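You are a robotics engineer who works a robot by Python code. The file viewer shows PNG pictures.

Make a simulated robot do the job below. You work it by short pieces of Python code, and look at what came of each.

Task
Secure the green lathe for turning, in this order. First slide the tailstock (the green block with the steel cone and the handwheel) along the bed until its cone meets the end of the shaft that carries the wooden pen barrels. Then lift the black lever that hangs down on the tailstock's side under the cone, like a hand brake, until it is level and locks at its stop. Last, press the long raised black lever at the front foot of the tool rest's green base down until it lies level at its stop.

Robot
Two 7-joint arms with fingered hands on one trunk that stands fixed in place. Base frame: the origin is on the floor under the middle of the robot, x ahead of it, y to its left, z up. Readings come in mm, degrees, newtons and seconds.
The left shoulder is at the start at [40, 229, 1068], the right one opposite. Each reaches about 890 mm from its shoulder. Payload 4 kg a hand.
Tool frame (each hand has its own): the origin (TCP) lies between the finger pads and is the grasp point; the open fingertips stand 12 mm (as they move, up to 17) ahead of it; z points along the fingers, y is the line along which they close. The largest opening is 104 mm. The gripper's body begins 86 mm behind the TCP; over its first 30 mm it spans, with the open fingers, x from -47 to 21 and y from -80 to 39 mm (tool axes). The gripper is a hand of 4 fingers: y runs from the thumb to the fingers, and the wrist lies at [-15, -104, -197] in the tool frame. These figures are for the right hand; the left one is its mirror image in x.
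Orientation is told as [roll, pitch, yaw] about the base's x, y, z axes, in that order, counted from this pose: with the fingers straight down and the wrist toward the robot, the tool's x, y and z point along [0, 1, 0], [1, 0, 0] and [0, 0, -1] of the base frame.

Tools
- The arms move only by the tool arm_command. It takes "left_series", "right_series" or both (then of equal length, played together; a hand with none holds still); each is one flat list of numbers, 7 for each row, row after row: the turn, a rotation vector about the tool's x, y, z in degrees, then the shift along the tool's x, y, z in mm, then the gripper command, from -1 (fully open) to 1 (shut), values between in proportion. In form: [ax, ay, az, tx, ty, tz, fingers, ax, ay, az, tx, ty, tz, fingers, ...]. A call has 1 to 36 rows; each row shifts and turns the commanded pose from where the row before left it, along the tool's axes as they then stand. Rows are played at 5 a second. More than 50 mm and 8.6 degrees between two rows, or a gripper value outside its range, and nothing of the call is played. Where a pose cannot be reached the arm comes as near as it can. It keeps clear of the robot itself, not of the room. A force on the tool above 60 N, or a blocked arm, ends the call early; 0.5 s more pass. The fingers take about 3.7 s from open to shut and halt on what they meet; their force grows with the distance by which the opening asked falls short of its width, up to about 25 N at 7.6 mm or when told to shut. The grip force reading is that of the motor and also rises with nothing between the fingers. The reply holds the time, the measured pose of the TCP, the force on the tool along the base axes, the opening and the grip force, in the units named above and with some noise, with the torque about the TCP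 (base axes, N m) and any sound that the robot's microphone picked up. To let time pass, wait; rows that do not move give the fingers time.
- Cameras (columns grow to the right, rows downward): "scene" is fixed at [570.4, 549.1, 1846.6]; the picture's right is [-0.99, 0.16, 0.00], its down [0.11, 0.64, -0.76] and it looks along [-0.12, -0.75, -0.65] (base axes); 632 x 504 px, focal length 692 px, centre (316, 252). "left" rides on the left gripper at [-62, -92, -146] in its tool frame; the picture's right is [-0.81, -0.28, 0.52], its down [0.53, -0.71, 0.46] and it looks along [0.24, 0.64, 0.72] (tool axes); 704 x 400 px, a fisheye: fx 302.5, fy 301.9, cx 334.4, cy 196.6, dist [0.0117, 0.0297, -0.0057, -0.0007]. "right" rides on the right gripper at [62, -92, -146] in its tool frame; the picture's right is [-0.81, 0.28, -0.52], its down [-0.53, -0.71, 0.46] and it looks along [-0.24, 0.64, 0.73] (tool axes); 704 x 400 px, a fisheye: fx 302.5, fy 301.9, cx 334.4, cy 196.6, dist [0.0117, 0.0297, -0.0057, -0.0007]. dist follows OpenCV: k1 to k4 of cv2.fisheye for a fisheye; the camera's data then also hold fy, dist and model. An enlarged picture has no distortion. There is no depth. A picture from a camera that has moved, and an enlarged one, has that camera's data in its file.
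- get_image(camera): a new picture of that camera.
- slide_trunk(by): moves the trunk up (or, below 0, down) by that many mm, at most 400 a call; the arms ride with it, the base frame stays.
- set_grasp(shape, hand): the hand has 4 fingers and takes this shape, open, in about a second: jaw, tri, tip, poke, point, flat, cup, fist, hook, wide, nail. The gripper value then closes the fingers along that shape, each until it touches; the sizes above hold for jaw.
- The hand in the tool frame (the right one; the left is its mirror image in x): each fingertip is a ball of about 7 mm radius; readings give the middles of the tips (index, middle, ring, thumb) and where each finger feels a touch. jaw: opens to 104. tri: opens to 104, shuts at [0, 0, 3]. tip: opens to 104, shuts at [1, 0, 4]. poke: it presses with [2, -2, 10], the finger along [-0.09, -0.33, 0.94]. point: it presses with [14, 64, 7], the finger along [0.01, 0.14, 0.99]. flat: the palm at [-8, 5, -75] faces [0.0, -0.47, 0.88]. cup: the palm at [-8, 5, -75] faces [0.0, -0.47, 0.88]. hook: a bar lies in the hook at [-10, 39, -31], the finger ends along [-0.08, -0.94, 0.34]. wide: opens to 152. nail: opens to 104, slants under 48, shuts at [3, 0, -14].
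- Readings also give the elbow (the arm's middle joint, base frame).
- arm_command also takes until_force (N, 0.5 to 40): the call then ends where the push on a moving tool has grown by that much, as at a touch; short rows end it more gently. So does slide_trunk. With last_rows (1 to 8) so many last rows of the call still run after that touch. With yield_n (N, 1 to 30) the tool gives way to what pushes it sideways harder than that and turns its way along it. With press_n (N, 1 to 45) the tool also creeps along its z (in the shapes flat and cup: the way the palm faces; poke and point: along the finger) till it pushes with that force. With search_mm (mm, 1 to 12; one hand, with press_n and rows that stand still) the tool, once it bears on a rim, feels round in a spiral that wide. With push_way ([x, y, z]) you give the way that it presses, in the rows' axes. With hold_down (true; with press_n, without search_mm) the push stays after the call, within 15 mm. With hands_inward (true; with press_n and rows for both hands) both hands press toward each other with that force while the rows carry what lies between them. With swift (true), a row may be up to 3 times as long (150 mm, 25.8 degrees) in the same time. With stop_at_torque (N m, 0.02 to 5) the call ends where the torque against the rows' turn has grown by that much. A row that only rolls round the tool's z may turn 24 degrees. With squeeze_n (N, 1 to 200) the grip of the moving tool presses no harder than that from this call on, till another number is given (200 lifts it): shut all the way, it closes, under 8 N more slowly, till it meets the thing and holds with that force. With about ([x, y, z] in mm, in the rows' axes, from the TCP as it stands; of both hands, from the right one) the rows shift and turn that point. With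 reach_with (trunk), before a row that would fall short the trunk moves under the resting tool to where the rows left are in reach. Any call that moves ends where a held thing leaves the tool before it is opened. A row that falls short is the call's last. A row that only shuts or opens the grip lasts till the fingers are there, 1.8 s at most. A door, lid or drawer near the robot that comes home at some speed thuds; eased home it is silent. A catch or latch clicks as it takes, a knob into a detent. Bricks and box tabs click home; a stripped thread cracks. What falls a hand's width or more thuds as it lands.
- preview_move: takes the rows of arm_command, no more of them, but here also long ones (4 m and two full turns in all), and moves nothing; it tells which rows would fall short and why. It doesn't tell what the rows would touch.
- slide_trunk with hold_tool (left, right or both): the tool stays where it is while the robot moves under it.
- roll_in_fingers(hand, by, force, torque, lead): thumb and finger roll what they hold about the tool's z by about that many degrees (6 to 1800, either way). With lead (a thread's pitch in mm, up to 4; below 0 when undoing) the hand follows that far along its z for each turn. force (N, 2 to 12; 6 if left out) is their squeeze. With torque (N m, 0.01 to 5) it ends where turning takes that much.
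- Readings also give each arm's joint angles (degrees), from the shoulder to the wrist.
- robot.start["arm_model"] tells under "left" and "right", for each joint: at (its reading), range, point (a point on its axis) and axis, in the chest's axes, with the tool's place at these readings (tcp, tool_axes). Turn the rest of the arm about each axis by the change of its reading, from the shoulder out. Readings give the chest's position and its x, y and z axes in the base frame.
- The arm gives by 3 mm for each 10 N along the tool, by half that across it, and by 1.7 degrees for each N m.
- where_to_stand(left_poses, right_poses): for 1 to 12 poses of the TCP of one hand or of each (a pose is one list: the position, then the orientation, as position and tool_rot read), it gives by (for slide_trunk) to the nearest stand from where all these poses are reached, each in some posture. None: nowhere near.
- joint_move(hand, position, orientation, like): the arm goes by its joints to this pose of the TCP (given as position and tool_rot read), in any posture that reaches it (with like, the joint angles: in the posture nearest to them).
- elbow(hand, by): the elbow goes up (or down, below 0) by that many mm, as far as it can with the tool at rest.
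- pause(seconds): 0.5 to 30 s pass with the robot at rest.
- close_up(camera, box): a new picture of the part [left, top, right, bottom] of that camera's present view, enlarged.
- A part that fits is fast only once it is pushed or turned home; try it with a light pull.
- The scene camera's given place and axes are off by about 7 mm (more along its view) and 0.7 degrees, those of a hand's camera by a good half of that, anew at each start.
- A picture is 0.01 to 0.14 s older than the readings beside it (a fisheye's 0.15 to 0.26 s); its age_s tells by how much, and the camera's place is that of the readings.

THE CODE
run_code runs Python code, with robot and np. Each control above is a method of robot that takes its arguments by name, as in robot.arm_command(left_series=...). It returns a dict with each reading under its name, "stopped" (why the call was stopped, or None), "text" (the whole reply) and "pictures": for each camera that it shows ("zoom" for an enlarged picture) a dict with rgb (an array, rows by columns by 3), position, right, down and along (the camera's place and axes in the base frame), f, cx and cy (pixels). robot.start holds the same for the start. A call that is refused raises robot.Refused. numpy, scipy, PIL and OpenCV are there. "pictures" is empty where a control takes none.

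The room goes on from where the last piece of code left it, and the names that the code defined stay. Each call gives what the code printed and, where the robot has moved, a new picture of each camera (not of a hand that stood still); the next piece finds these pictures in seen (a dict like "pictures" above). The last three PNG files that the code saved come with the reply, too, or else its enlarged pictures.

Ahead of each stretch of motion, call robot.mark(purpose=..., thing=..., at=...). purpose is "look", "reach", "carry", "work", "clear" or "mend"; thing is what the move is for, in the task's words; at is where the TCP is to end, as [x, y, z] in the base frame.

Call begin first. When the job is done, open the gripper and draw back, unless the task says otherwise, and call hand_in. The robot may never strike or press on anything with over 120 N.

Request:
begin()

```text
The code runs in /workdir/runs/start0.
clock: 0.0
left_position: [377.3, -75.2, 1226.3]
left_tool_rot: [0.1, 0.0, 0.1]
left_contact_force: [-0.5, -0.2, 0.3]
left_wrist_torque: [0.0, 0.0, -0.06]
left_width: 103.5
left_finger_force: 0.0
left_shape: jaw
left_fingertips: [[-5.8, 58.2, 2.7], [10.7, 58.6, 4.3], [27.8, 60.0, -0.2], [-0.6, -58.8, 1.9]]
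left_joint angles: [137.4, 6.8, -75.7, 90.8, -79.9, 105.2, -93.5]
left_elbow: [267.2, 242.0, 1331.1]
right_position: [278.1, -357.7, 1271.7]
right_tool_rot: [-0.1, 0.0, 0.0]
right_contact_force: [-0.1, 0.3, 0.3]
right_wrist_torque: [-0.01, -0.02, -0.02]
right_width: 103.7
right_finger_force: 0.0
right_shape: jaw
right_fingertips: [[6.1, 58.1, 3.1], [-11.3, 58.9, 3.3], [-27.7, 59.1, 0.2], [-0.2, -59.2, 1.6]]
right_joint angles: [31.0, 125.5, 26.3, 106.6, 128.8, -94.4, 28.7]
right_elbow: [-47.0, -500.1, 1263.0]
trunk travel left (down, up): [-273.0, 234.0]
chest position: [14.2, 0.1, 1068.2]
chest axes: [[0.9999, 0.0002, -0.0132], [-0.0002, 1.0, 0.0], [0.0132, 0.0, 0.9999]]
at 0 s; pictures: scene, right, left
```

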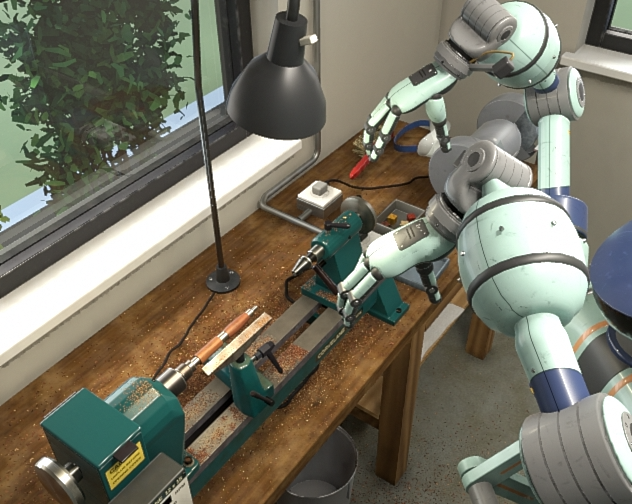

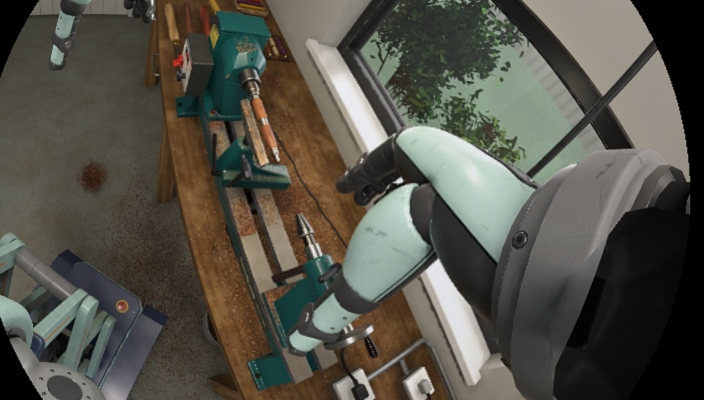

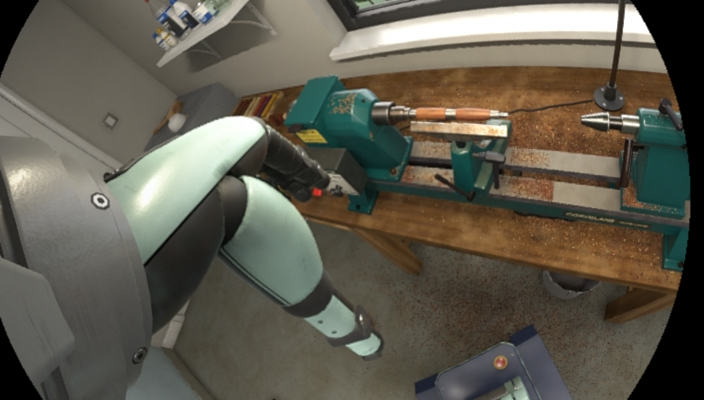

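```python
import numpy as np, cv2
from PIL import Image
np.set_printoptions(suppress=True, precision=2, linewidth=160)
S=robot.start
print(S.keys())
for k,v in S['pictures'].items():
    print(k,{a:(b if a!='rgb' else b.shape) for a,b in v.items()})
print(S['arm_model'])
z1=robot.close_up(camera='scene',box=[270,180,410,320])
z2=robot.close_up(camera='scene',box=[170,290,310,430])
z3=robot.close_up(camera='left',box=[560,80,704,230])
for z in (z1,z2,z3):
    print({a:(b if a!='rgb' else b.shape) for a,b in z['pictures']['zoom'].items()})
print(z1['text'])
```

```text
dict_keys(['stopped', 'text', 'clock', 'left_position', 'left_tool_rot', 'left_contact_force', 'left_wrist_torque', 'left_width', 'left_finger_force', 'left_shape', 'left_fingertips', 'left_joint angles', 'left_elbow', 'right_position', 'right_tool_rot', 'right_contact_force', 'right_wrist_torque', 'right_width', 'right_finger_force', 'right_shape', 'right_fingertips', 'right_joint angles', 'right_elbow', 'trunk travel left (down, up)', 'chest position', 'chest axes', 'pictures', 'arm_model'])
scene {'position': array([ 570.4,  549.1, 1846.6]), 'right': array([-0.99,  0.16,  0.  ]), 'down': array([ 0.11,  0.64, -0.76]), 'along': array([-0.12, -0.75, -0.65]), 'f': 692.4, 'cx': 316.0, 'cy': 252.0, 'age_s': 0.109, 'rgb': (504, 632, 3)}
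right {'position': array([ 186.9, -294.2, 1418.7]), 'right': array([ 0.27, -0.81,  0.52]), 'down': array([-0.71, -0.53, -0.46]), 'along': array([ 0.64, -0.24, -0.72]), 'f': 302.5, 'cx': 334.4, 'cy': 196.6, 'fy': 301.9, 'dist': array([ 0.01,  0.03, -0.01, -0.  ]), 'model': 'fisheye', 'age_s': 0.19, 'rgb': (400, 704, 3)}
left {'position': array([ 283.6, -137.7, 1371.5]), 'right': array([-0.27, -0.81, -0.52]), 'down': array([-0.71,  0.53, -0.46]), 'along': array([ 0.65,  0.24, -0.72]), 'f': 302.5, 'cx': 334.4, 'cy': 196.6, 'fy': 301.9, 'dist': array([ 0.01,  0.03, -0.01, -0.  ]), 'model': 'fisheye', 'age_s': 0.231, 'rgb': (400, 704, 3)}
{'left': {'at': [137.39, 6.83, -75.66, 90.76, -79.88, 105.24, -93.47], 'range': [[-66.0, 170.0], [-23.0, 147.0], [-147.0, 147.0], [2.0, 144.0], [-164.0, 164.0], [-115.0, 115.0], [-172.0, 172.0]], 'point': [[25.9, 158.0, 0.7], [25.9, 228.9, 0.7], [94.4, 241.2, 77.1], [250.9, 240.6, 263.1], [259.3, 146.6, 310.1], [234.3, -60.1, 361.8], [268.5, -60.0, 318.8]], 'axis': [[0.0, -1.0, 0.0], [-0.7448, 0.0, 0.6673], [-0.6626, -0.1189, -0.7395], [0.7412, -0.246, -0.6246], [0.1164, 0.9634, -0.2413], [0.7811, 0.0613, 0.6214], [-0.6225, -0.0016, 0.7826]], 'slides': [False, False, False, False, False, False, False], 'tcp': [343.9, -74.8, 167.4], 'tool_axes': [[-0.0016, 1.0, 0.0008], [0.9997, 0.0015, 0.0262], [0.0262, 0.0008, -0.9997]]}, 'right': {'at': [30.95, 125.52, 26.27, 106.65, 128.78, -94.39, 28.71], 'range': [[-66.0, 170.0], [-23.0, 147.0], [-147.0, 147.0], [2.0, 144.0], [-164.0, 164.0], [-115.0, 115.0], [-172.0, 172.0]], 'point': [[25.9, -157.9, 0.7], [25.9, -228.9, 0.7], [-5.6, -313.0, 51.8], [-61.8, -501.5, 194.7], [-1.4, -474.5, 276.8], [135.2, -371.6, 406.3], [169.4, -371.7, 363.2]], 'axis': [[0.0, -1.0, 0.0], [-0.8507, 0.0, -0.5256], [-0.3053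, -0.8139, 0.4943], [-0.7602, 0.521, 0.3883], [0.637, 0.4795, 0.6036], [0.3761, -0.8768, 0.2997], [0.6221, -0.0007, -0.7829]], 'slides': [False, False, False, False, False, False, False], 'tcp': [244.7, -356.8, 211.8], 'tool_axes': [[-0.0001, 1.0, -0.0009], [0.9997, 0.0001, 0.0257], [0.0257, -0.0009, -0.9997]]}}
{'position': array([ 570.4,  549.1, 1846.6]), 'right': array([-0.99,  0.16,  0.  ]), 'down': array([ 0.11,  0.64, -0.76]), 'along': array([-0.12, -0.75, -0.65]), 'f': 2492.5, 'cx': 229.6, 'cy': 259.2, 'age_s': 0.109, 'rgb': (504, 632, 3)}
{'position': array([ 570.4,  549.1, 1846.6]), 'right': array([-0.99,  0.16,  0.  ]), 'down': array([ 0.11,  0.64, -0.76]), 'along': array([-0.12, -0.75, -0.65]), 'f': 2492.5, 'cx': 589.6, 'cy': -136.8, 'age_s': 0.109, 'rgb': (504, 632, 3)}
{'position': array([ 283.6, -137.7, 1371.5]), 'right': array([-0.27, -0.81, -0.52]), 'down': array([-0.71,  0.53, -0.46]), 'along': array([ 0.65,  0.24, -0.72]), 'f': 164.1, 'cx': 351.9, 'cy': 351.9, 'age_s': 0.231, 'rgb': (704, 704, 3)}
3.60 times; it has an f, cx and cy of its own
at 0 s; pictures: 002_zoom.png, 003_zoom.png, 004_zoom.png
```

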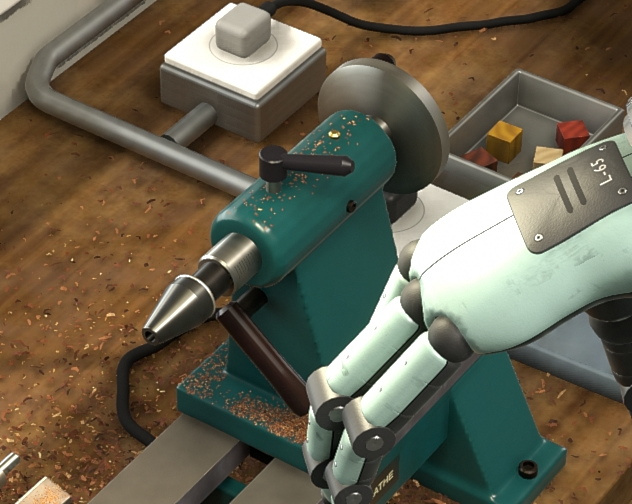

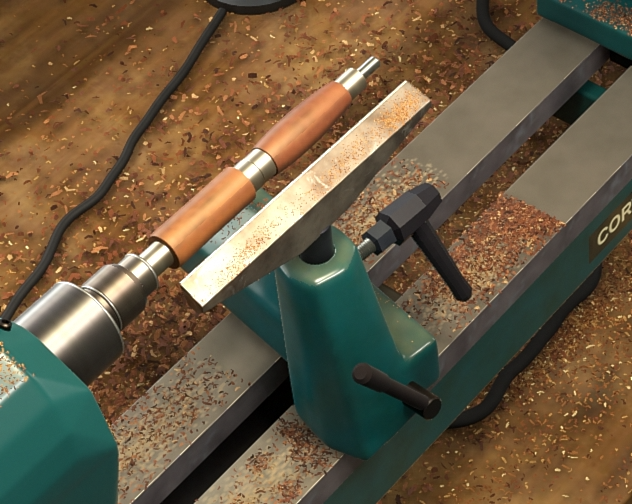

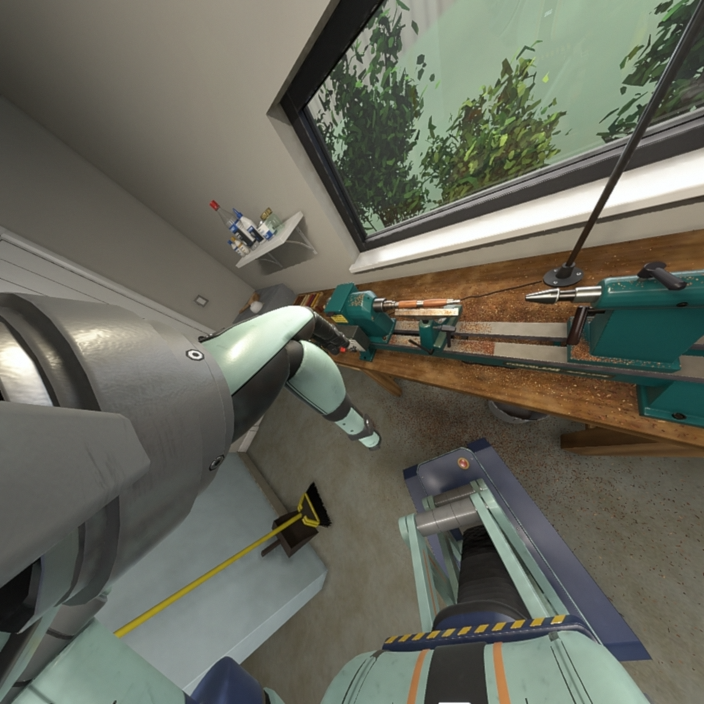

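```python
Z={}
Z['s1']=z1['pictures']['zoom'];Z['s2']=z2['pictures']['zoom']
def zoom(name,cam,box):
    z=robot.close_up(camera=cam,box=box)
    Z[name]=z['pictures']['zoom']
    print(name,{a:(np.round(b,4).tolist() if a not in('rgb','model') else None) for a,b in Z[name].items()}, Z[name]['rgb'].shape)
    return Z[name]
zoom('l1','left',[570,90,690,220])
zoom('l2','left',[400,90,530,220])
zoom('r1','right',[250,200,390,370])
```

```text
l1 {'position': [283.6, -137.7, 1371.5], 'right': [-0.2733, -0.8107, -0.5178], 'down': [-0.7134, 0.5319, -0.4562], 'along': [0.6453, 0.2447, -0.7237], 'f': 164.1, 'cx': 351.9, 'cy': 351.9, 'age_s': 0.231, 'rgb': None} (704, 704, 3)
l2 {'position': [283.6, -137.7, 1371.5], 'right': [-0.2733, -0.8107, -0.5178], 'down': [-0.7134, 0.5319, -0.4562], 'along': [0.6453, 0.2447, -0.7237], 'f': 1257.6, 'cx': -277.7, 'cy': 563.7, 'age_s': 0.231, 'rgb': None} (704, 704, 3)
r1 {'position': [186.9, -294.2, 1418.7], 'right': [0.2741, -0.8101, 0.5182], 'down': [-0.7134, -0.5327, -0.4553], 'along': [0.6449, -0.245, -0.7239], 'f': 1086.0, 'cx': 413.0, 'cy': -12.2, 'age_s': 0.19, 'rgb': None} (704, 704, 3)
at 0 s; pictures: 005_zoom.png, 006_zoom.png, 007_zoom.png
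```

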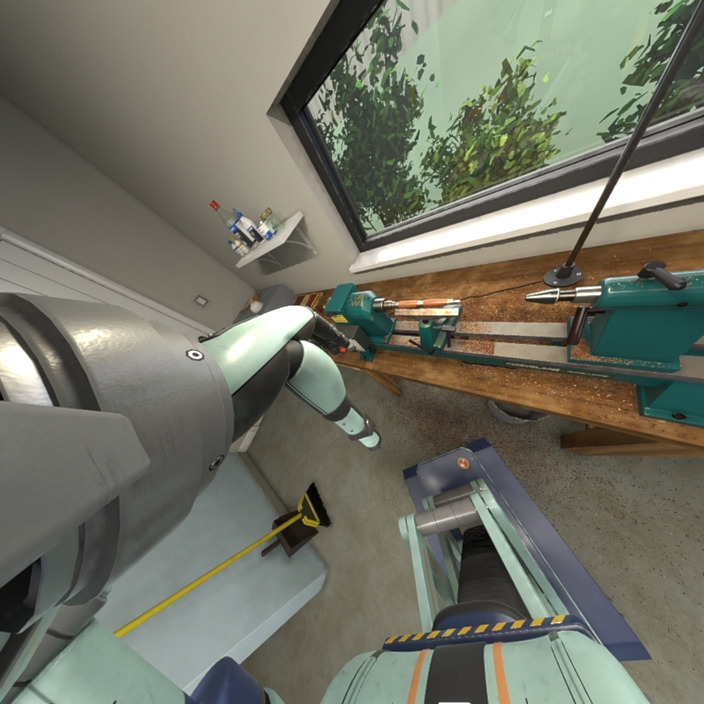

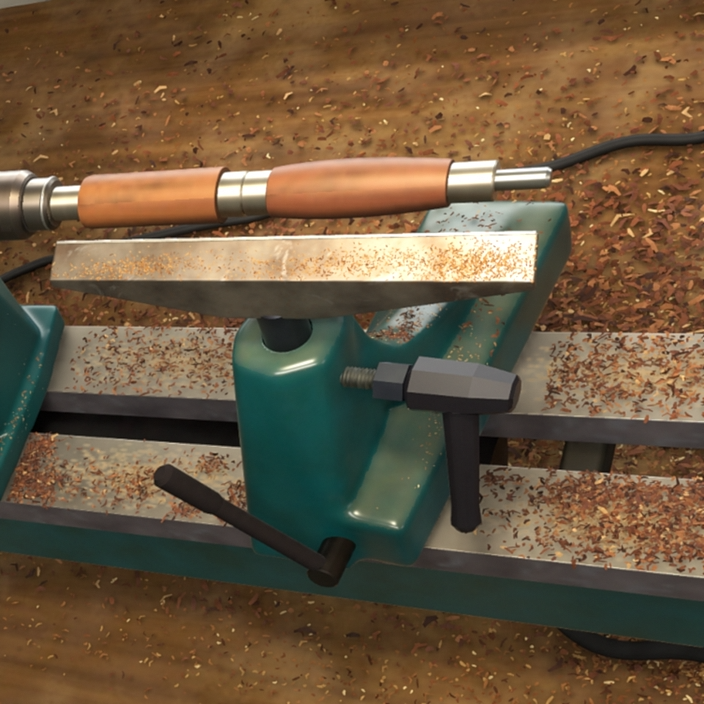

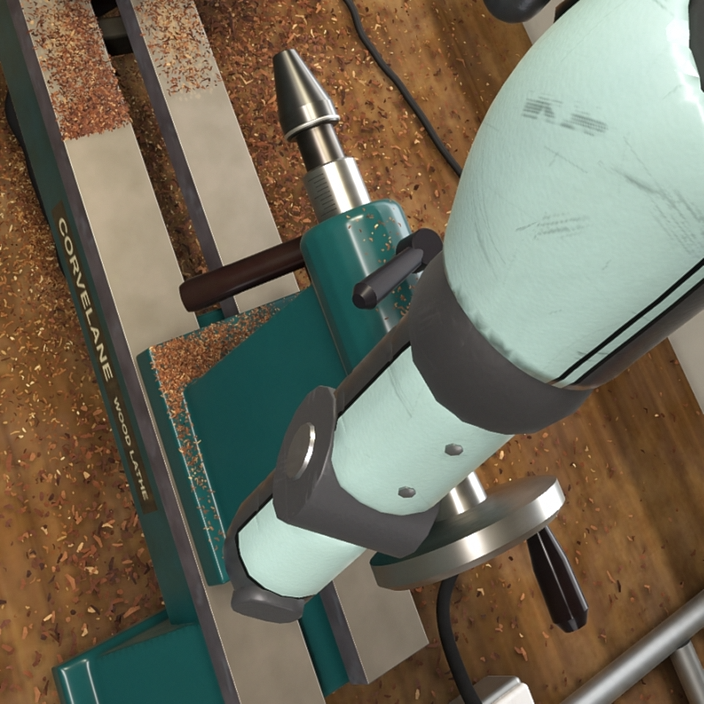

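```python
zoom('r2','right',[195,90,305,210])
zoom('l3','left',[570,100,650,200])
zoom('l4','left',[570,105,625,160])
```

```text
r2 {'position': [186.9, -294.2, 1418.7], 'right': [0.2741, -0.8101, 0.5182], 'down': [-0.7134, -0.5327, -0.4553], 'along': [0.6449, -0.245, -0.7239], 'f': 1588.5, 'cx': 839.1, 'cy': 628.0, 'age_s': 0.19, 'rgb': None} (704, 704, 3)
l3 {'position': [283.6, -137.7, 1371.5], 'right': [-0.2733, -0.8107, -0.5178], 'down': [-0.7134, 0.5319, -0.4562], 'along': [0.6453, 0.2447, -0.7237], 'f': 1006.2, 'cx': -969.4, 'cy': 600.0, 'age_s': 0.231, 'rgb': None} (704, 704, 3)
l4 {'position': [283.6, -137.7, 1371.5], 'right': [-0.2733, -0.8107, -0.5178], 'down': [-0.7134, 0.5319, -0.4562], 'along': [0.6453, 0.2447, -0.7237], 'f': 1601.4, 'cx': -1551.2, 'cy': 828.7, 'age_s': 0.231, 'rgb': None} (704, 704, 3)
at 0 s; pictures: 008_zoom.png, 009_zoom.png, 010_zoom.png
```

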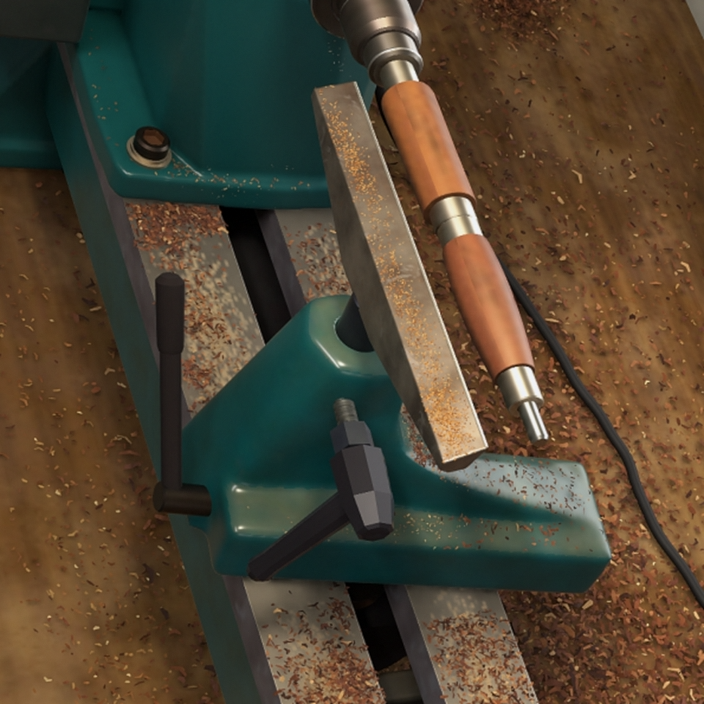

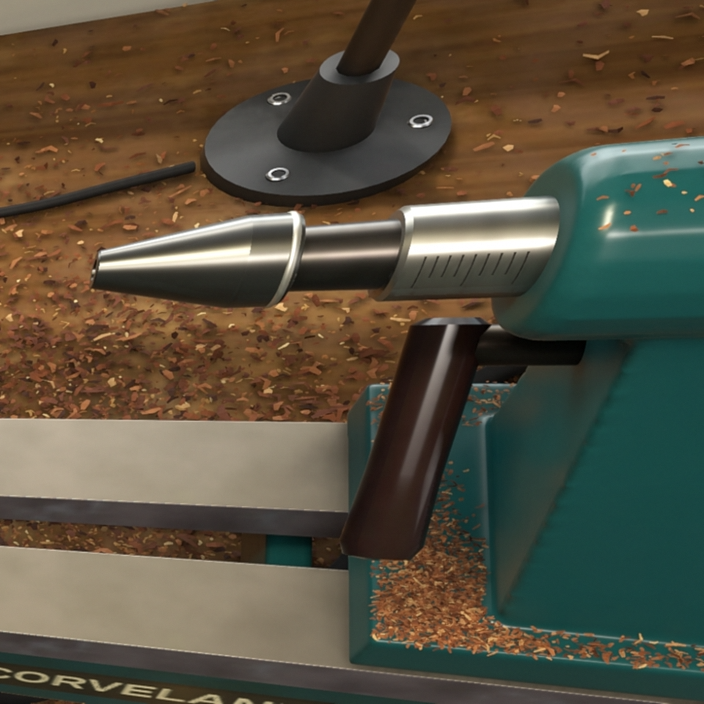

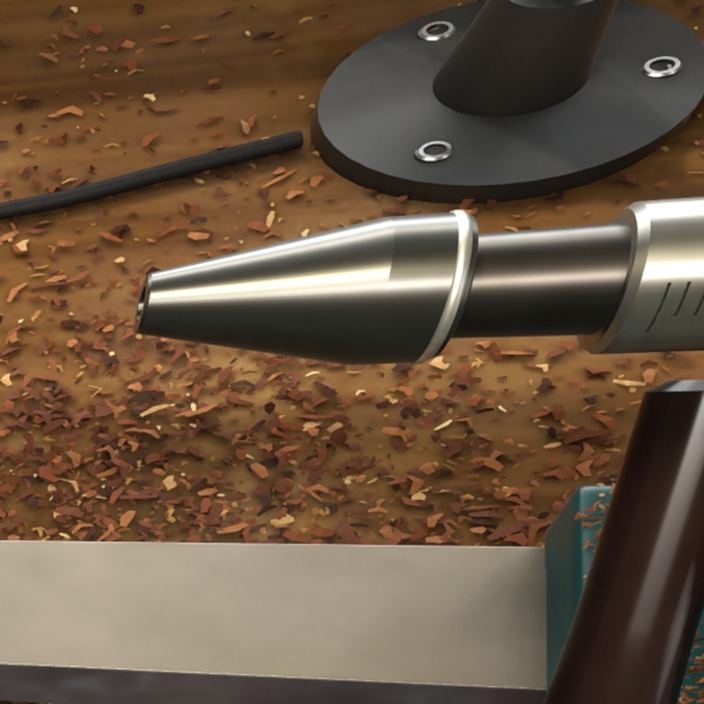

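```python
Z['S']=S['pictures']['scene'];Z['L']=S['pictures']['left'];Z['R']=S['pictures']['right']
print([np.array(Z['S'][k]).tolist() for k in ('right','down','along')])
def ray(c,u,v):
    if isinstance(c,str): c=Z[c]
    if c.get('model')=='fisheye':
        K=np.array([[c['f'],0,c['cx']],[0,c['fy'],c['cy']],[0,0,1]])
        p=cv2.fisheye.undistortPoints(np.array([[[u,v]]],float),K,np.array(c['dist'],float))[0,0]
    else:
        p=[(u-c['cx'])/c['f'],(v-c['cy'])/c['f']]
    d=p[0]*np.array(c['right'])+p[1]*np.array(c['down'])+np.array(c['along'])
    return np.array(c['position'],float),d/np.linalg.norm(d)
def proj(c,P):
    if isinstance(c,str): c=Z[c]
    P=np.atleast_2d(np.array(P,float))-np.array(c['position'])
    q=np.stack([P@np.array(c['right']),P@np.array(c['down']),P@np.array(c['along'])],1)
    if c.get('model')=='fisheye':
        r=np.hypot(q[:,0],q[:,1]);th=np.arctan2(r,q[:,2]);k=c['dist']
        td=th*(1+k[0]*th**2+k[1]*th**4+k[2]*th**6+k[3]*th**8)
        return np.stack([c['cx']+c['f']*td*q[:,0]/r,c['cy']+c['fy']*td*q[:,1]/r],1).squeeze()
    return np.stack([c['cx']+c['f']*q[:,0]/q[:,2],c['cy']+c['f']*q[:,1]/q[:,2]],1).squeeze()
def tri(name,obs,pr=True):
    A=np.zeros((3,3));b=np.zeros(3)
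    for c,u,v in obs:
        o,d=ray(c,u,v);M=np.eye(3)-np.outer(d,d);A+=M;b+=M@o
    P=np.linalg.solve(A,b)
    res=[]
    for c,u,v in obs:
        o,d=ray(c,u,v);res.append(np.linalg.norm(np.cross(P-o,d)))
    if pr: print(name,P,np.round(res,1))
    return P
OBS={
'cone_tip':[('s1',148,335),('l3',96,269),('r1',285,52)],
'shaft_end':[('s2',376,61),('l2',551,177),('r2',539,440)],
'rest_lev_tip':[('s2',360,373),('l2',162,475),('r2',170,280)],
'rest_lev_hub_end':[('s2',432,408),('l2',323,577),('r2',158,498)],
'ts_lev_tip':[('l3',380,550),('r1',188,297),('s1',303,407)],
'ts_lev_top':[('l3',450,321),('s1',226,312)],
'rest_cornerA':[('s2',407,81),('l2',537,231),('r2',487,447)],
'rest_cornerB':[('s2',431,101),('l2',535,282),('r2',443,463)],
'rest_cornerC':[('s2',180,281),('l2',57,241),('r2',356,82)],
'rest_cornerD':[('s2',203,307),('l2',51,279),('r2',315,89)],
'clamp_tip':[('s2',464,294),('l2',466,524),('r2',257,571)],
'ts_base_corner':[('l3',372,641),('r1',150,348)],
'quill_lock_tip':[('s1',349,165),('r1',364,296)],
}
P={k:tri(k,v) for k,v in OBS.items()}
```

```text
[[-0.9865, 0.1635, 0.0], [0.1061, 0.6399, -0.7611], [-0.1245, -0.7508, -0.6486]]
cone_tip [ 465.56 -380.29 1014.58] [13.1  7.7  5.5]
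shaft_end [ 539.94 -305.81 1013.58] [13.2  8.5  4.9]
rest_lev_tip [ 565.7  -171.42  948.56] [12.5  7.8  5.3]
rest_lev_hub_end [ 533.32 -203.21  874.87] [13.3  8.3  5.2]
ts_lev_tip [ 380.52 -409.4   921.99] [ 7.8  5.6 13. ]
ts_lev_top [ 414.45 -440.04  970.03] [12.1 12.1]
rest_cornerA [ 527.31 -292.78 1010.85] [13.5  8.5  5.2]
rest_cornerB [ 517.24 -284.31 1003.75] [13.3  8.3  5.1]
rest_cornerC [ 637.92 -186.09 1010.89] [12.5  8.7  5. ]
rest_cornerD [ 629.67 -176.29 1004.  ] [13.2  8.9  5.1]
clamp_tip [ 510.81 -249.51  900.86] [13.4  7.7  5.8]
ts_base_corner [ 369.3  -414.52  884.69] [0.1 0.1]
quill_lock_tip [ 352.76 -432.3  1063.35] [9.7 9.7]
at 0 s; pictures: none, as the robot has not moved
```

```python
from scipy.spatial.transform import Rotation as Rot
R0=np.array([[0,1,0],[1,0,0],[0,0,-1]],float).T
def rpy2R(r): return Rot.from_euler('xyz',r,degrees=True).as_matrix()@R0
def R2rpy(R): return Rot.from_matrix(R@R0.T).as_euler('xyz',degrees=True)
def tips(rd,h):
    R=rpy2R(rd[h+'_tool_rot']);return np.array(rd[h+'_position'])+np.array(rd[h+'_fingertips'])@R.T
TL=tips(S,'left');TR=tips(S,'right')
print(TL,TR)
zoom('s3','scene',[330,230,450,335])
zoom('s4','scene',[350,85,470,180])
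zoom('r3','right',[110,0,170,40])
def draw(name,pts,fn,col=(255,0,0)):
    im=np.ascontiguousarray(Z[name]['rgb']).copy()
    for p in np.atleast_2d(proj(name,pts)):
        cv2.circle(im,(int(round(p[0])),int(round(p[1]))),3,col,1)
    Image.fromarray(im).save(fn)
draw('s3',TL,'a.png');draw('s4',TR,'b.png');draw('r3',TL,'c.png')
print(proj('s3',TL),proj('s4',TR),proj('R',TL),proj('R',TR),proj('L',TL))
```

```text
[[ 435.51  -80.89 1223.59]
 [ 435.88  -64.39 1222.02]
 [ 437.25  -47.3  1226.55]
 [ 318.5   -75.9  1224.4 ]] [[ 336.2  -351.61 1268.59]
 [ 337.   -369.01 1268.42]
 [ 337.2  -385.4  1271.55]
 [ 218.9  -357.9  1270.1 ]]
s3 {'position': [570.4, 549.1, 1846.6], 'right': [-0.9865, 0.1635, 0.0], 'down': [0.1061, 0.6399, -0.7611], 'along': [-0.1245, -0.7508, -0.6486], 'f': 3323.3, 'cx': -39.2, 'cy': 105.6, 'age_s': 0.109, 'rgb': None} (504, 632, 3)
s4 {'position': [570.4, 549.1, 1846.6], 'right': [-0.9865, 0.1635, 0.0], 'down': [0.1061, 0.6399, -0.7611], 'along': [-0.1245, -0.7508, -0.6486], 'f': 3646.5, 'cx': -179.1, 'cy': 881.4, 'age_s': 0.109, 'rgb': None} (504, 632, 3)
r3 {'position': [186.9, -294.2, 1418.7], 'right': [0.2741, -0.8101, 0.5182], 'down': [-0.7134, -0.5327, -0.4553], 'along': [0.6449, -0.245, -0.7239], 'f': 1731.6, 'cx': 1848.8, 'cy': 1710.0, 'age_s': 0.19, 'rgb': None} (704, 704, 3)
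[[ 72.58 316.51]
 [ 82.81 363.66]
 [ 90.59 397.69]
 [498.57 277.96]] [[103.67 336.99]
 [ 88.17 307.08]
 [ 76.18 269.95]
 [479.6  287.58]] [[145.13  11.02]
 [135.17   6.22]
 [126.52  -3.38]
 [ 53.54  55.32]] [[347.7  186.15]
 [366.53 198.2 ]
 [385.91 207.66]
 [302.36 348.08]] [[319.25 181.9 ]
 [302.63 194.66]
 [281.14 202.68]
 [366.42 341.74]]
at 0 s; pictures: a.png, b.png, c.png
```

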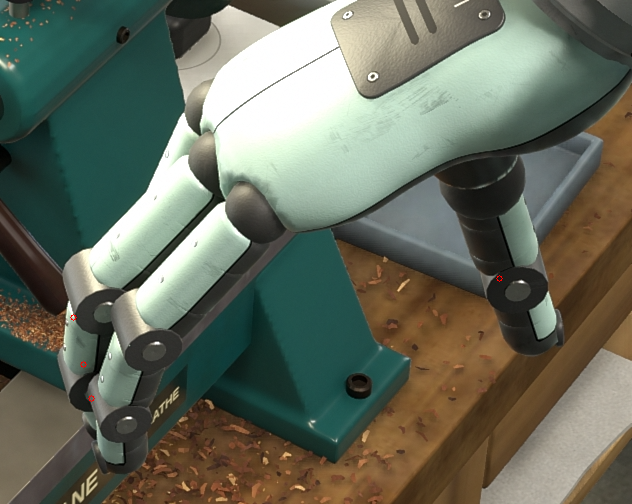

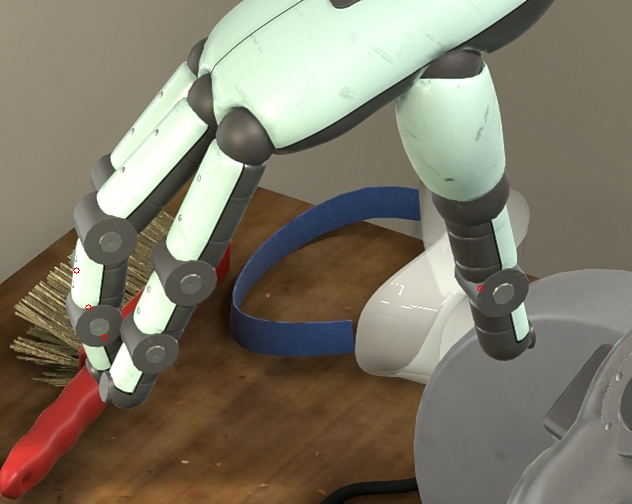

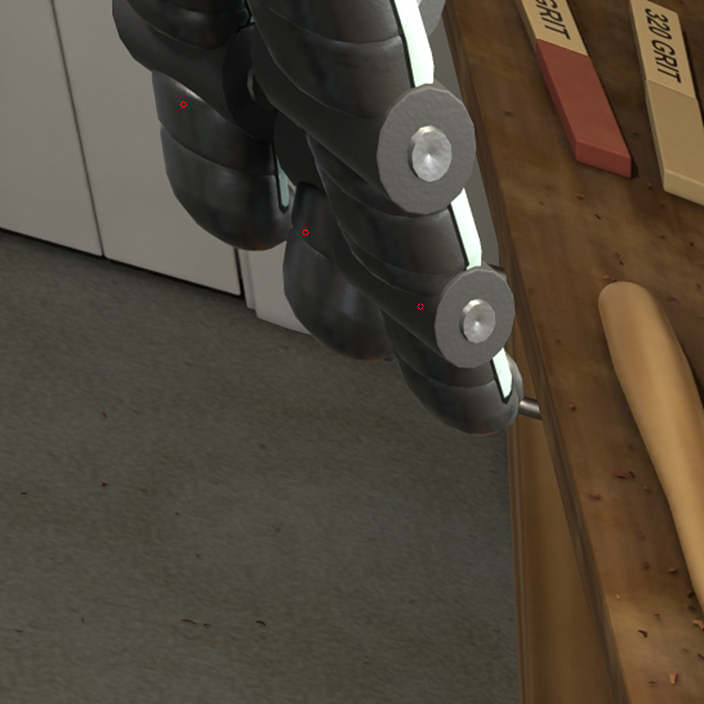

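```python
zoom('r4','right',[270,315,330,375])
zoom('l5','left',[335,310,395,370])
zoom('r5','right',[330,160,400,225])
zoom('l6','left',[275,155,345,220])
zoom('r6','right',[40,35,85,80])
def drawim(name,pts,col=(255,0,0)):
    im=np.ascontiguousarray(Z[name]['rgb']).copy()
    for p in np.atleast_2d(proj(name,pts)):
        cv2.circle(im,(int(round(p[0])),int(round(p[1]))),3,col,1)
    return im
Image.fromarray(np.hstack([drawim('r4',TR),drawim('r5',TR)])).save('a.png')
Image.fromarray(np.hstack([drawim('l5',TL),drawim('l6',TL)])).save('b.png')
Image.fromarray(drawim('r6',TL)).save('c.png')
```

```text
r4 {'position': [186.9, -294.2, 1418.7], 'right': [0.2741, -0.8101, 0.5182], 'down': [-0.7134, -0.5327, -0.4553], 'along': [0.6449, -0.245, -0.7239], 'f': 2626.2, 'cx': 691.5, 'cy': -1076.7, 'age_s': 0.19, 'rgb': None} (704, 704, 3)
l5 {'position': [283.6, -137.7, 1371.5], 'right': [-0.2733, -0.8107, -0.5178], 'down': [-0.7134, 0.5319, -0.4562], 'along': [0.6453, 0.2447, -0.7237], 'f': 2626.2, 'cx': 50.9, 'cy': -1019.2, 'age_s': 0.231, 'rgb': None} (704, 704, 3)
r5 {'position': [186.9, -294.2, 1418.7], 'right': [0.2741, -0.8101, 0.5182], 'down': [-0.7134, -0.5327, -0.4553], 'along': [0.6449, -0.245, -0.7239], 'f': 2626.2, 'cx': 80.8, 'cy': 388.8, 'age_s': 0.19, 'rgb': None} (704, 704, 3)
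l6 {'position': [283.6, -137.7, 1371.5], 'right': [-0.2733, -0.8107, -0.5178], 'down': [-0.7134, 0.5319, -0.4562], 'along': [0.6453, 0.2447, -0.7237], 'f': 2626.2, 'cx': 568.3, 'cy': 432.8, 'age_s': 0.231, 'rgb': None} (704, 704, 3)
r6 {'position': [186.9, -294.2, 1418.7], 'right': [0.2741, -0.8101, 0.5182], 'down': [-0.7134, -0.5327, -0.4553], 'along': [0.6449, -0.245, -0.7239], 'f': 1496.4, 'cx': 2371.9, 'cy': 1394.8, 'age_s': 0.19, 'rgb': None} (704, 704, 3)
at 0 s; pictures: a.png, b.png, c.png
```

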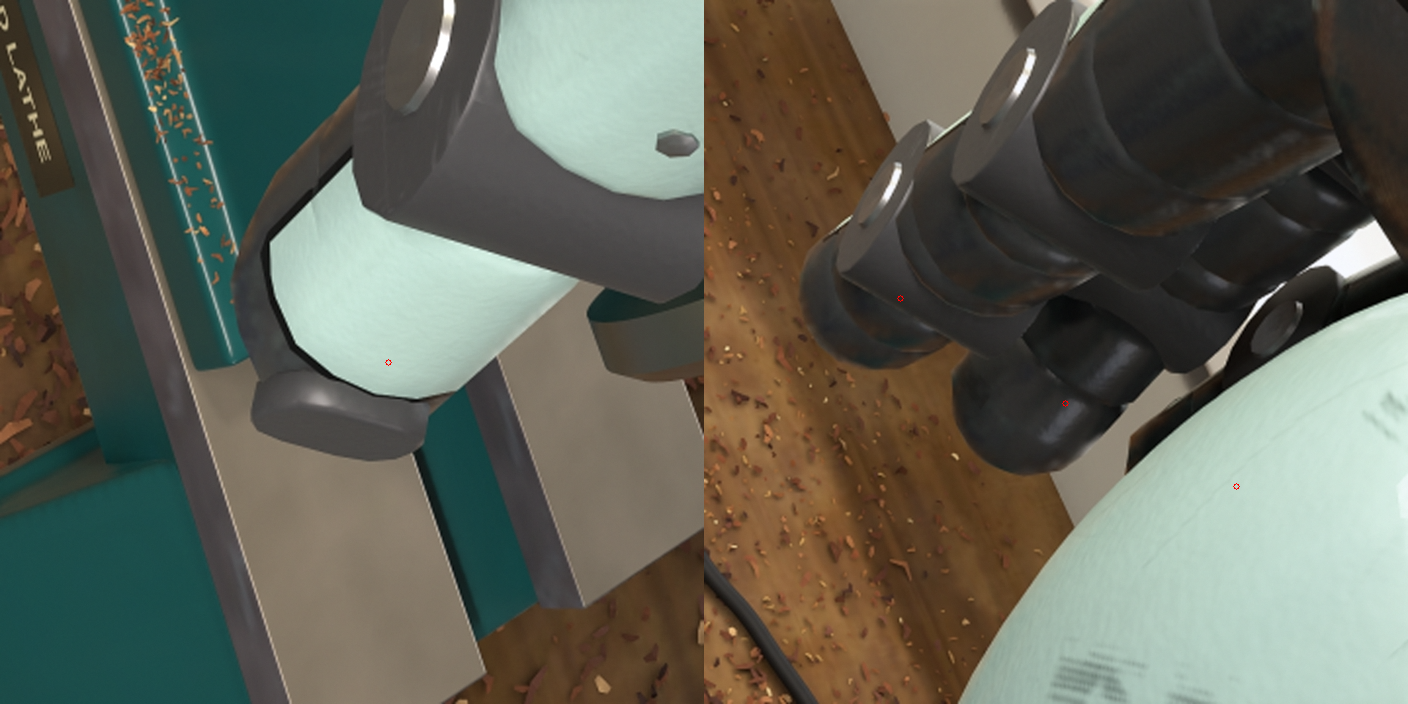

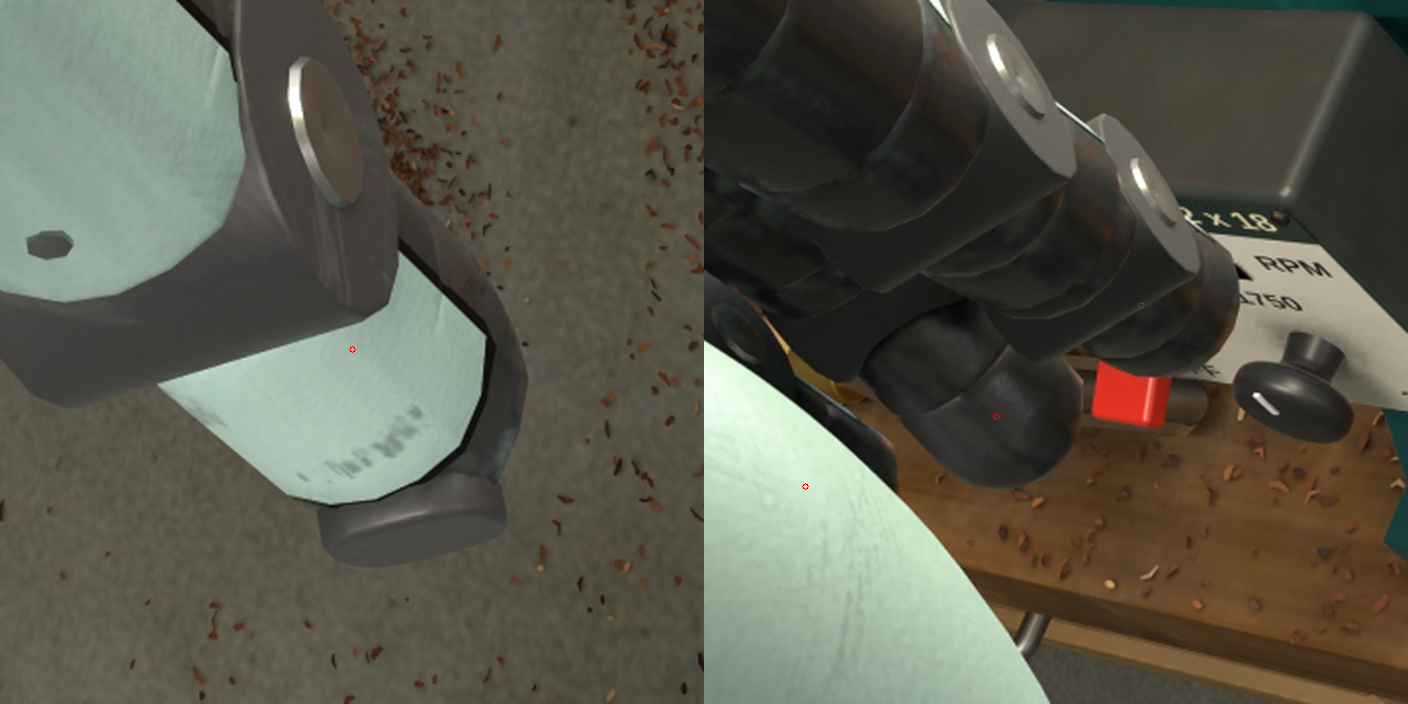

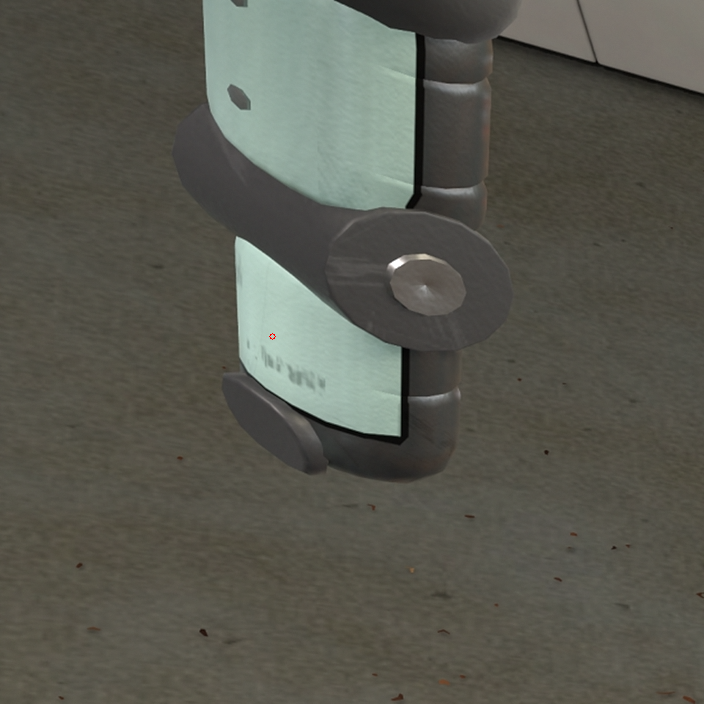

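```python
from scipy.optimize import least_squares
def camof(n): return {'s':0,'l':1,'r':2}[n[0].lower()]
CAL=np.zeros((3,6))
def corr(c,e):
    B=np.array([c['right'],c['down'],c['along']],float).T
    B2=B@Rot.from_rotvec(np.radians(e[3:])).as_matrix()
    d=dict(c);d['position']=np.array(c['position'])+B@e[:3];d['right'],d['down'],d['along']=B2.T
    return d
ANCH=[('s3',530,330,TL[3],1.5),('s3',122,449,TL[2],1.5),('s4',505,338,TR[3],1.5),('s4',129,386,TR[0],1.5),
('r4',335,312,TR[3],1.5),('r5',172,295,TR[0],1),('r5',324,398,TR[1],1),
('l5',420,395,TL[3],1.5),('l6',456,300,TL[0],1),('l6',301,411,TL[1],1),
('r3',456,367,TL[0],1.5),('r3',345,295,TL[1],1.5),('r3',228,180,TL[2],1.5),('r6',350,400,TL[3],1.5)]
def rres(c,u,v,X):
    o,d=ray(c,u,v);return np.cross(X-o,d)
def bundle():
    global CAL
    def f(x):
        E=x.reshape(3,6);r=[]
        r+=list(E[0]/[7,7,12,.7,.7,.7]);r+=list(E[1]/[4,4,5,.4,.4,.4]);r+=list(E[2]/[4,4,5,.4,.4,.4])
        C={}
        def g(n):
            if n not in C: C[n]=corr(Z[n],E[camof(n)])
            return C[n]
        for n,u,v,X,s in ANCH: r+=list(rres(g(n),u,v,X)/s)
        for k,ob in OBS.items():
            ob2=[(g(n),u,v) for n,u,v in ob];X=tri(k,ob2,False)
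            for c,u,v in ob2: r+=list(rres(c,u,v,X)/0.8)
        return np.array(r)
    so=least_squares(f,CAL.ravel(),loss='soft_l1',diff_step=None,x_scale=1.0)
    CAL=so.x.reshape(3,6);print(CAL,so.cost)
    for n,u,v,X,s in ANCH: print(n,round(float(np.linalg.norm(rres(C_(n),u,v,X))),1),end='; ')
    print()
def C_(n): return corr(Z[n],CAL[camof(n)])
def tri2(k,ob,pr=True): return tri(k,[(C_(n),u,v) for n,u,v in ob],pr)
bundle()
P={k:tri2(k,v) for k,v in OBS.items()}
```

```text
[[-3.37 -4.47 -1.21  0.6  -0.3   0.25]
 [-2.31 -0.53  2.85 -0.22  0.27  0.04]
 [ 3.2   2.33 -6.16  0.61 -0.31  0.31]] 10.597033269483205
s3 0.9; s3 0.1; s4 0.3; s4 1.3; r4 1.7; r5 0.5; r5 0.7; l5 1.9; l6 0.5; l6 0.2; r3 0.5; r3 0.6; r3 0.2; r6 0.5; 
cone_tip [ 467.4  -380.76 1023.28] [0.5 0.6 0.1]
shaft_end [ 541.1  -306.2  1022.81] [0.1 0.1 0.1]
rest_lev_tip [ 565.06 -172.23  960.91] [0.3 0.2 0.1]
rest_lev_hub_end [ 532.59 -203.52  889.59] [0.  0.5 0.5]
ts_lev_tip [ 382.07 -407.39  935.69] [0.3 0.5 0.8]
ts_lev_top [ 418.58 -444.37  978.34] [1. 1.]
rest_cornerA [ 528.28 -293.1  1020.48] [0.4 0.5 0.4]
rest_cornerB [ 518.02 -284.53 1013.86] [0.2 0.2 0.1]
rest_cornerC [ 637.99 -186.84 1020.74] [0.3 0.2 0.1]
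rest_cornerD [ 629.57 -177.1  1014.14] [0.4 0.3 0.3]
clamp_tip [ 510.57 -249.33  914.77] [0.1 0.2 0.2]
ts_base_corner [ 368.66 -410.58  889.12] [0.5 0.5]
quill_lock_tip [ 355.72 -434.86 1075.49] [0.3 0.3]
at 0 s; pictures: none, as the robot has not moved
```

```python
def onplane(n,u,v,p0,nr):
    o,d=ray(C_(n),u,v);nr=np.array(nr,float);return o+d*((np.array(p0)-o)@nr)/(d@nr)
# bed edge: front way outer top edge
def plane_of(n,p,q):
    o,d1=ray(C_(n),*p);o,d2=ray(C_(n),*q);N=np.cross(d1,d2);N/=np.linalg.norm(N);return N,N@o
for ob in [[('r1',64,141),('s2',562,221)],[('r1',132,124),('s2',504,192)],[('r2',398,77),('l2',66,202),('s2',157,258)]]:
    tri2('x',ob)
for zz in (870,875,880):
    p=onplane('r1',22,0,[0,0,zz],[0,0,1]);q=onplane('r1',240,700,[0,0,zz],[0,0,1]);r=onplane('r2',125,203,[0,0,zz],[0,0,1]);s=onplane('l2',0,502,[0,0,zz],[0,0,1]);t=onplane('l3',704,697,[0,0,zz],[0,0,1]);u=onplane('l3',0,632,[0,0,zz],[0,0,1])
    d=r-q;d/=np.linalg.norm(d);nn=np.array([-d[1],d[0],0])
    print(zz,np.degrees(np.arctan2(d[1],d[0])),[(x-P['shaft_end'])@nn for x in (p,q,r,s,t,u)])
zoom('s5','scene',[285,225,369,309])
zoom('s6','scene',[305,185,389,269])
zoom('l7','left',[610,130,665,220])
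```

```text
x [ 450.65 -324.74  873.02] [0.6 0.6]
x [ 478.4  -351.15  872.84] [0.4 0.4]
x [ 647.04 -197.17 1025.92] [0.1 0.2 0.2]
870 45.037638520305215 [np.float64(49.12889210470415), np.float64(50.227026892602986), np.float64(50.22702689260296), np.float64(50.96300567000839), np.float64(46.995642008841735), np.float64(50.95238448275646)]
875 45.037638520305215 [np.float64(51.0403007299602), np.float64(52.12852023245255), np.float64(52.128520232452566), np.float64(53.4577336364974), np.float64(49.52997433966856), np.float64(53.447218475666496)]
880 45.03763852030522 [np.float64(52.95170935521625), np.float64(54.03001357230205), np.float64(54.03001357230201), np.float64(55.95246160298648), np.float64(52.06430667049529), np.float64(55.94205246857654)]
s5 {'position': [570.4, 549.1, 1846.6], 'right': [-0.9865, 0.1635, 0.0], 'down': [0.1061, 0.6399, -0.7611], 'along': [-0.1245, -0.7508, -0.6486], 'f': 4154.2, 'cx': 250.0, 'cy': 162.0, 'age_s': 0.109, 'rgb': None} (504, 632, 3)
s6 {'position': [570.4, 549.1, 1846.6], 'right': [-0.9865, 0.1635, 0.0], 'down': [0.1061, 0.6399, -0.7611], 'along': [-0.1245, -0.7508, -0.6486], 'f': 4154.2, 'cx': 130.0, 'cy': 402.0, 'age_s': 0.109, 'rgb': None} (504, 632, 3)
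l7 {'position': [283.6, -137.7, 1371.5], 'right': [-0.2733, -0.8107, -0.5178], 'down': [-0.7134, 0.5319, -0.4562], 'along': [0.6453, 0.2447, -0.7237], 'f': 1271.8, 'cx': -1570.6, 'cy': 502.4, 'age_s': 0.231, 'rgb': None} (704, 704, 3)
at 0 s; pictures: 019_zoom.png, 020_zoom.png, 021_zoom.png
```

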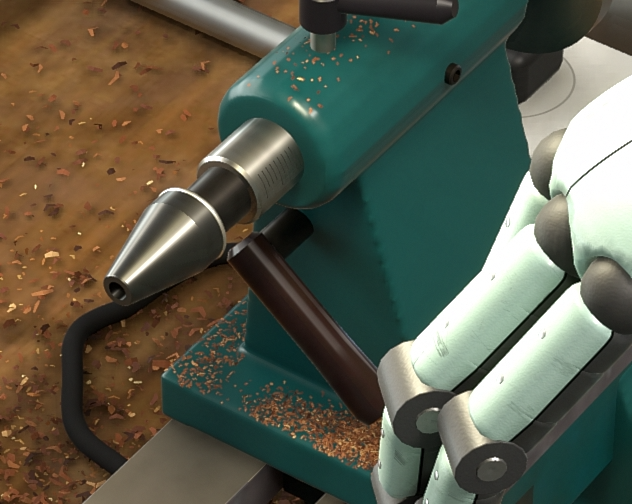

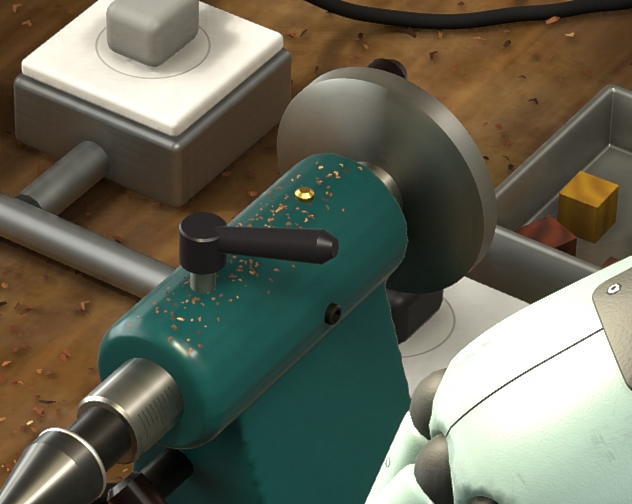

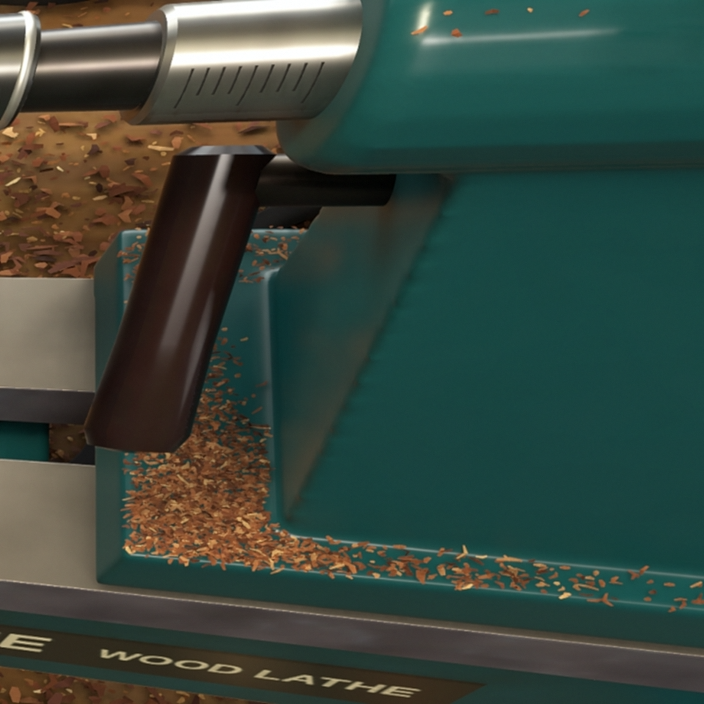

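```python
TH=np.radians(45.1)
A=np.array([np.cos(TH),np.sin(TH),0]);N=np.array([-np.sin(TH),np.cos(TH),0]);U=np.array([0,0,1.])
BL=np.array([A,N,U]).T
O=P['shaft_end']*[1,1,0]
def toL(X): return (np.array(X)-O)@BL
def toB(X): return np.array(X,float)@BL.T+O
for k in P: print(k,toL(P[k]))
def opl(n,u,v,ax,val):
    e=np.zeros(3);e[ax]=1
    return toL(onplane(n,u,v,toB(e*val),BL@e))
print('lever tip',toL(tri2('',[('l7',136,440),('r1',189,296),('s5',374,408)])))
print('lever top',toL(tri2('',[('l7',223,150),('s5',245,250)])))
print('axle at body',toL(tri2('',[('l7',388,180),('s5',299,223)])))
print('base far corner',toL(tri2('',[('l7',122,231),('s5',163,373)])))
print('body far corner',toL(tri2('',[('l7',271,270),('s5',245,349)])))
print('body near corner',toL(tri2('',[('l7',280,532),('r1',186,388)])))
print('base rear corner',opl('r1',228,582,2,889),opl('r1',207,585,2,873))
print('barrel front', opl('s6',150,385,1,0),opl('s6',150,385,2,1023))
print('barrel oiler', opl('s6',304,194,1,0))
print('quill lock base', opl('s6',203,288,1,0),'top',opl('s6',201,226,1,0), toL(tri2('',[('s6',201,226),('r1',424,243)])))
print('set screw', opl('s6',334,314,2,1023))
print('barrel rear', opl('s6',355,215,2,1023))
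print('wheel centre', opl('s6',381,186,1,0),opl('s6',392,175,1,0))
print('wheel handle end', toL(tri2('',[('s6',391,70),('r1',572,625)])))
print('wheel r', opl('r1',370,560,2,1023),opl('r1',556,476,2,1023),opl('r1',378,585,2,1023),opl('r1',566,500,2,1023))
print('body top corner', opl('l7',450,175,0,-205),opl('s5',357,185,0,-205))
print('banjo', toL(tri2('',[('l2',414,563),('r2',217,571),('s2',440,380)])))
print('banjo top', toL(tri2('',[('l2',405,530),('r2',232,536),('s2',436,343)])))
print('hub root', toL(tri2('',[('l2',340,547),('r2',208,501)])))
print('lamp base', toL(tri2('',[('S',222,279),('L',608,97)])))
print('lamp pole', toL(tri2('',[('S',199,100),('R',620,80)])))
```

```text
cone_tip [-104.83   -0.42 1023.28]
shaft_end [   0.      0.   1022.81]
rest_lev_tip [111.81  77.59 960.91]
rest_lev_hub_end [ 66.73  78.5  889.59]
ts_lev_tip [-183.93   41.22  935.69]
ts_lev_top [-184.35  -10.75  978.34]
rest_cornerA [   0.23   18.33 1020.48]
rest_cornerB [  -0.94   31.64 1013.86]
rest_cornerC [ 152.94   15.62 1020.74]
rest_cornerD [ 153.9    28.46 1014.14]
clamp_tip [ 18.74  61.77 914.77]
ts_base_corner [-195.65   48.46  889.12]
quill_lock_tip [-221.99   40.49 1075.49]
 [ 381.88 -407.12  936.34] [0.6 0.2 0.4]
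lever tip [-183.87   41.54  936.34]
 [ 418.37 -443.81  978.85] [1. 1.]
lever top [-184.1   -10.2   978.85]
 [ 398.04 -456.8   975.12] [0. 0.]
axle at body [-207.65   -4.97  975.12]
 [ 440.58 -479.53  894.8 ] [0.3 0.3]
base far corner [-193.73  -51.15  894.8 ]
 [ 412.21 -484.71  897.91] [0.8 0.8]
body far corner [-217.42  -34.7   897.91]
 [ 358.84 -434.94  890.38] [0.8 0.8]
body near corner [-219.84   38.23  890.38]
base rear corner [-307.23   46.59  889.  ] [-305.83   50.27  873.  ]
barrel front [-184.73    0.   1025.75] [-187.44   -1.93 1023.  ]
barrel oiler [-270.32   -0.   1047.39]
 [ 390.98 -454.33 1071.48] [1. 1.]
quill lock base [-213.51    0.   1045.65] top [-212.22    0.   1070.85] [-210.89    1.77 1071.48]
set screw [-250.17   25.54 1023.  ]
barrel rear [-297.65    2.49 1023.  ]
wheel centre [-317.29    0.   1021.77] [-323.99    0.   1022.22]
 [ 301.63 -583.78 1028.75] [1.5 1.5]
wheel handle end [-365.65  -26.31 1028.75]
wheel r [-308.69   46.08 1023.  ] [-316.64  -50.34 1023.  ] [-317.52   46.47 1023.  ] [-326.74  -50.32 1023.  ]
body top corner [-205.     14.51 1001.59] [-205.     19.21 1004.78]
 [ 527.01 -234.23  873.38] [1.4 1.  1.7]
banjo [ 41.04  60.78 873.38]
 [ 527.04 -234.25  900.69] [1.3 0.6 0.9]
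banjo top [ 41.05  60.75 900.69]
 [ 543.75 -216.87  885.86] [1.1 1.1]
hub root [ 65.15  61.17 885.86]
 [ 601.29 -662.25  777.83] [1.4 1.4]
lamp base [-209.71 -293.96  777.83]
 [ 555.34 -503.74 1409.68] [93.9 93.9]
lamp pole [-129.87 -149.53 1409.68]
at 0 s; pictures: none, as the robot has not moved
```

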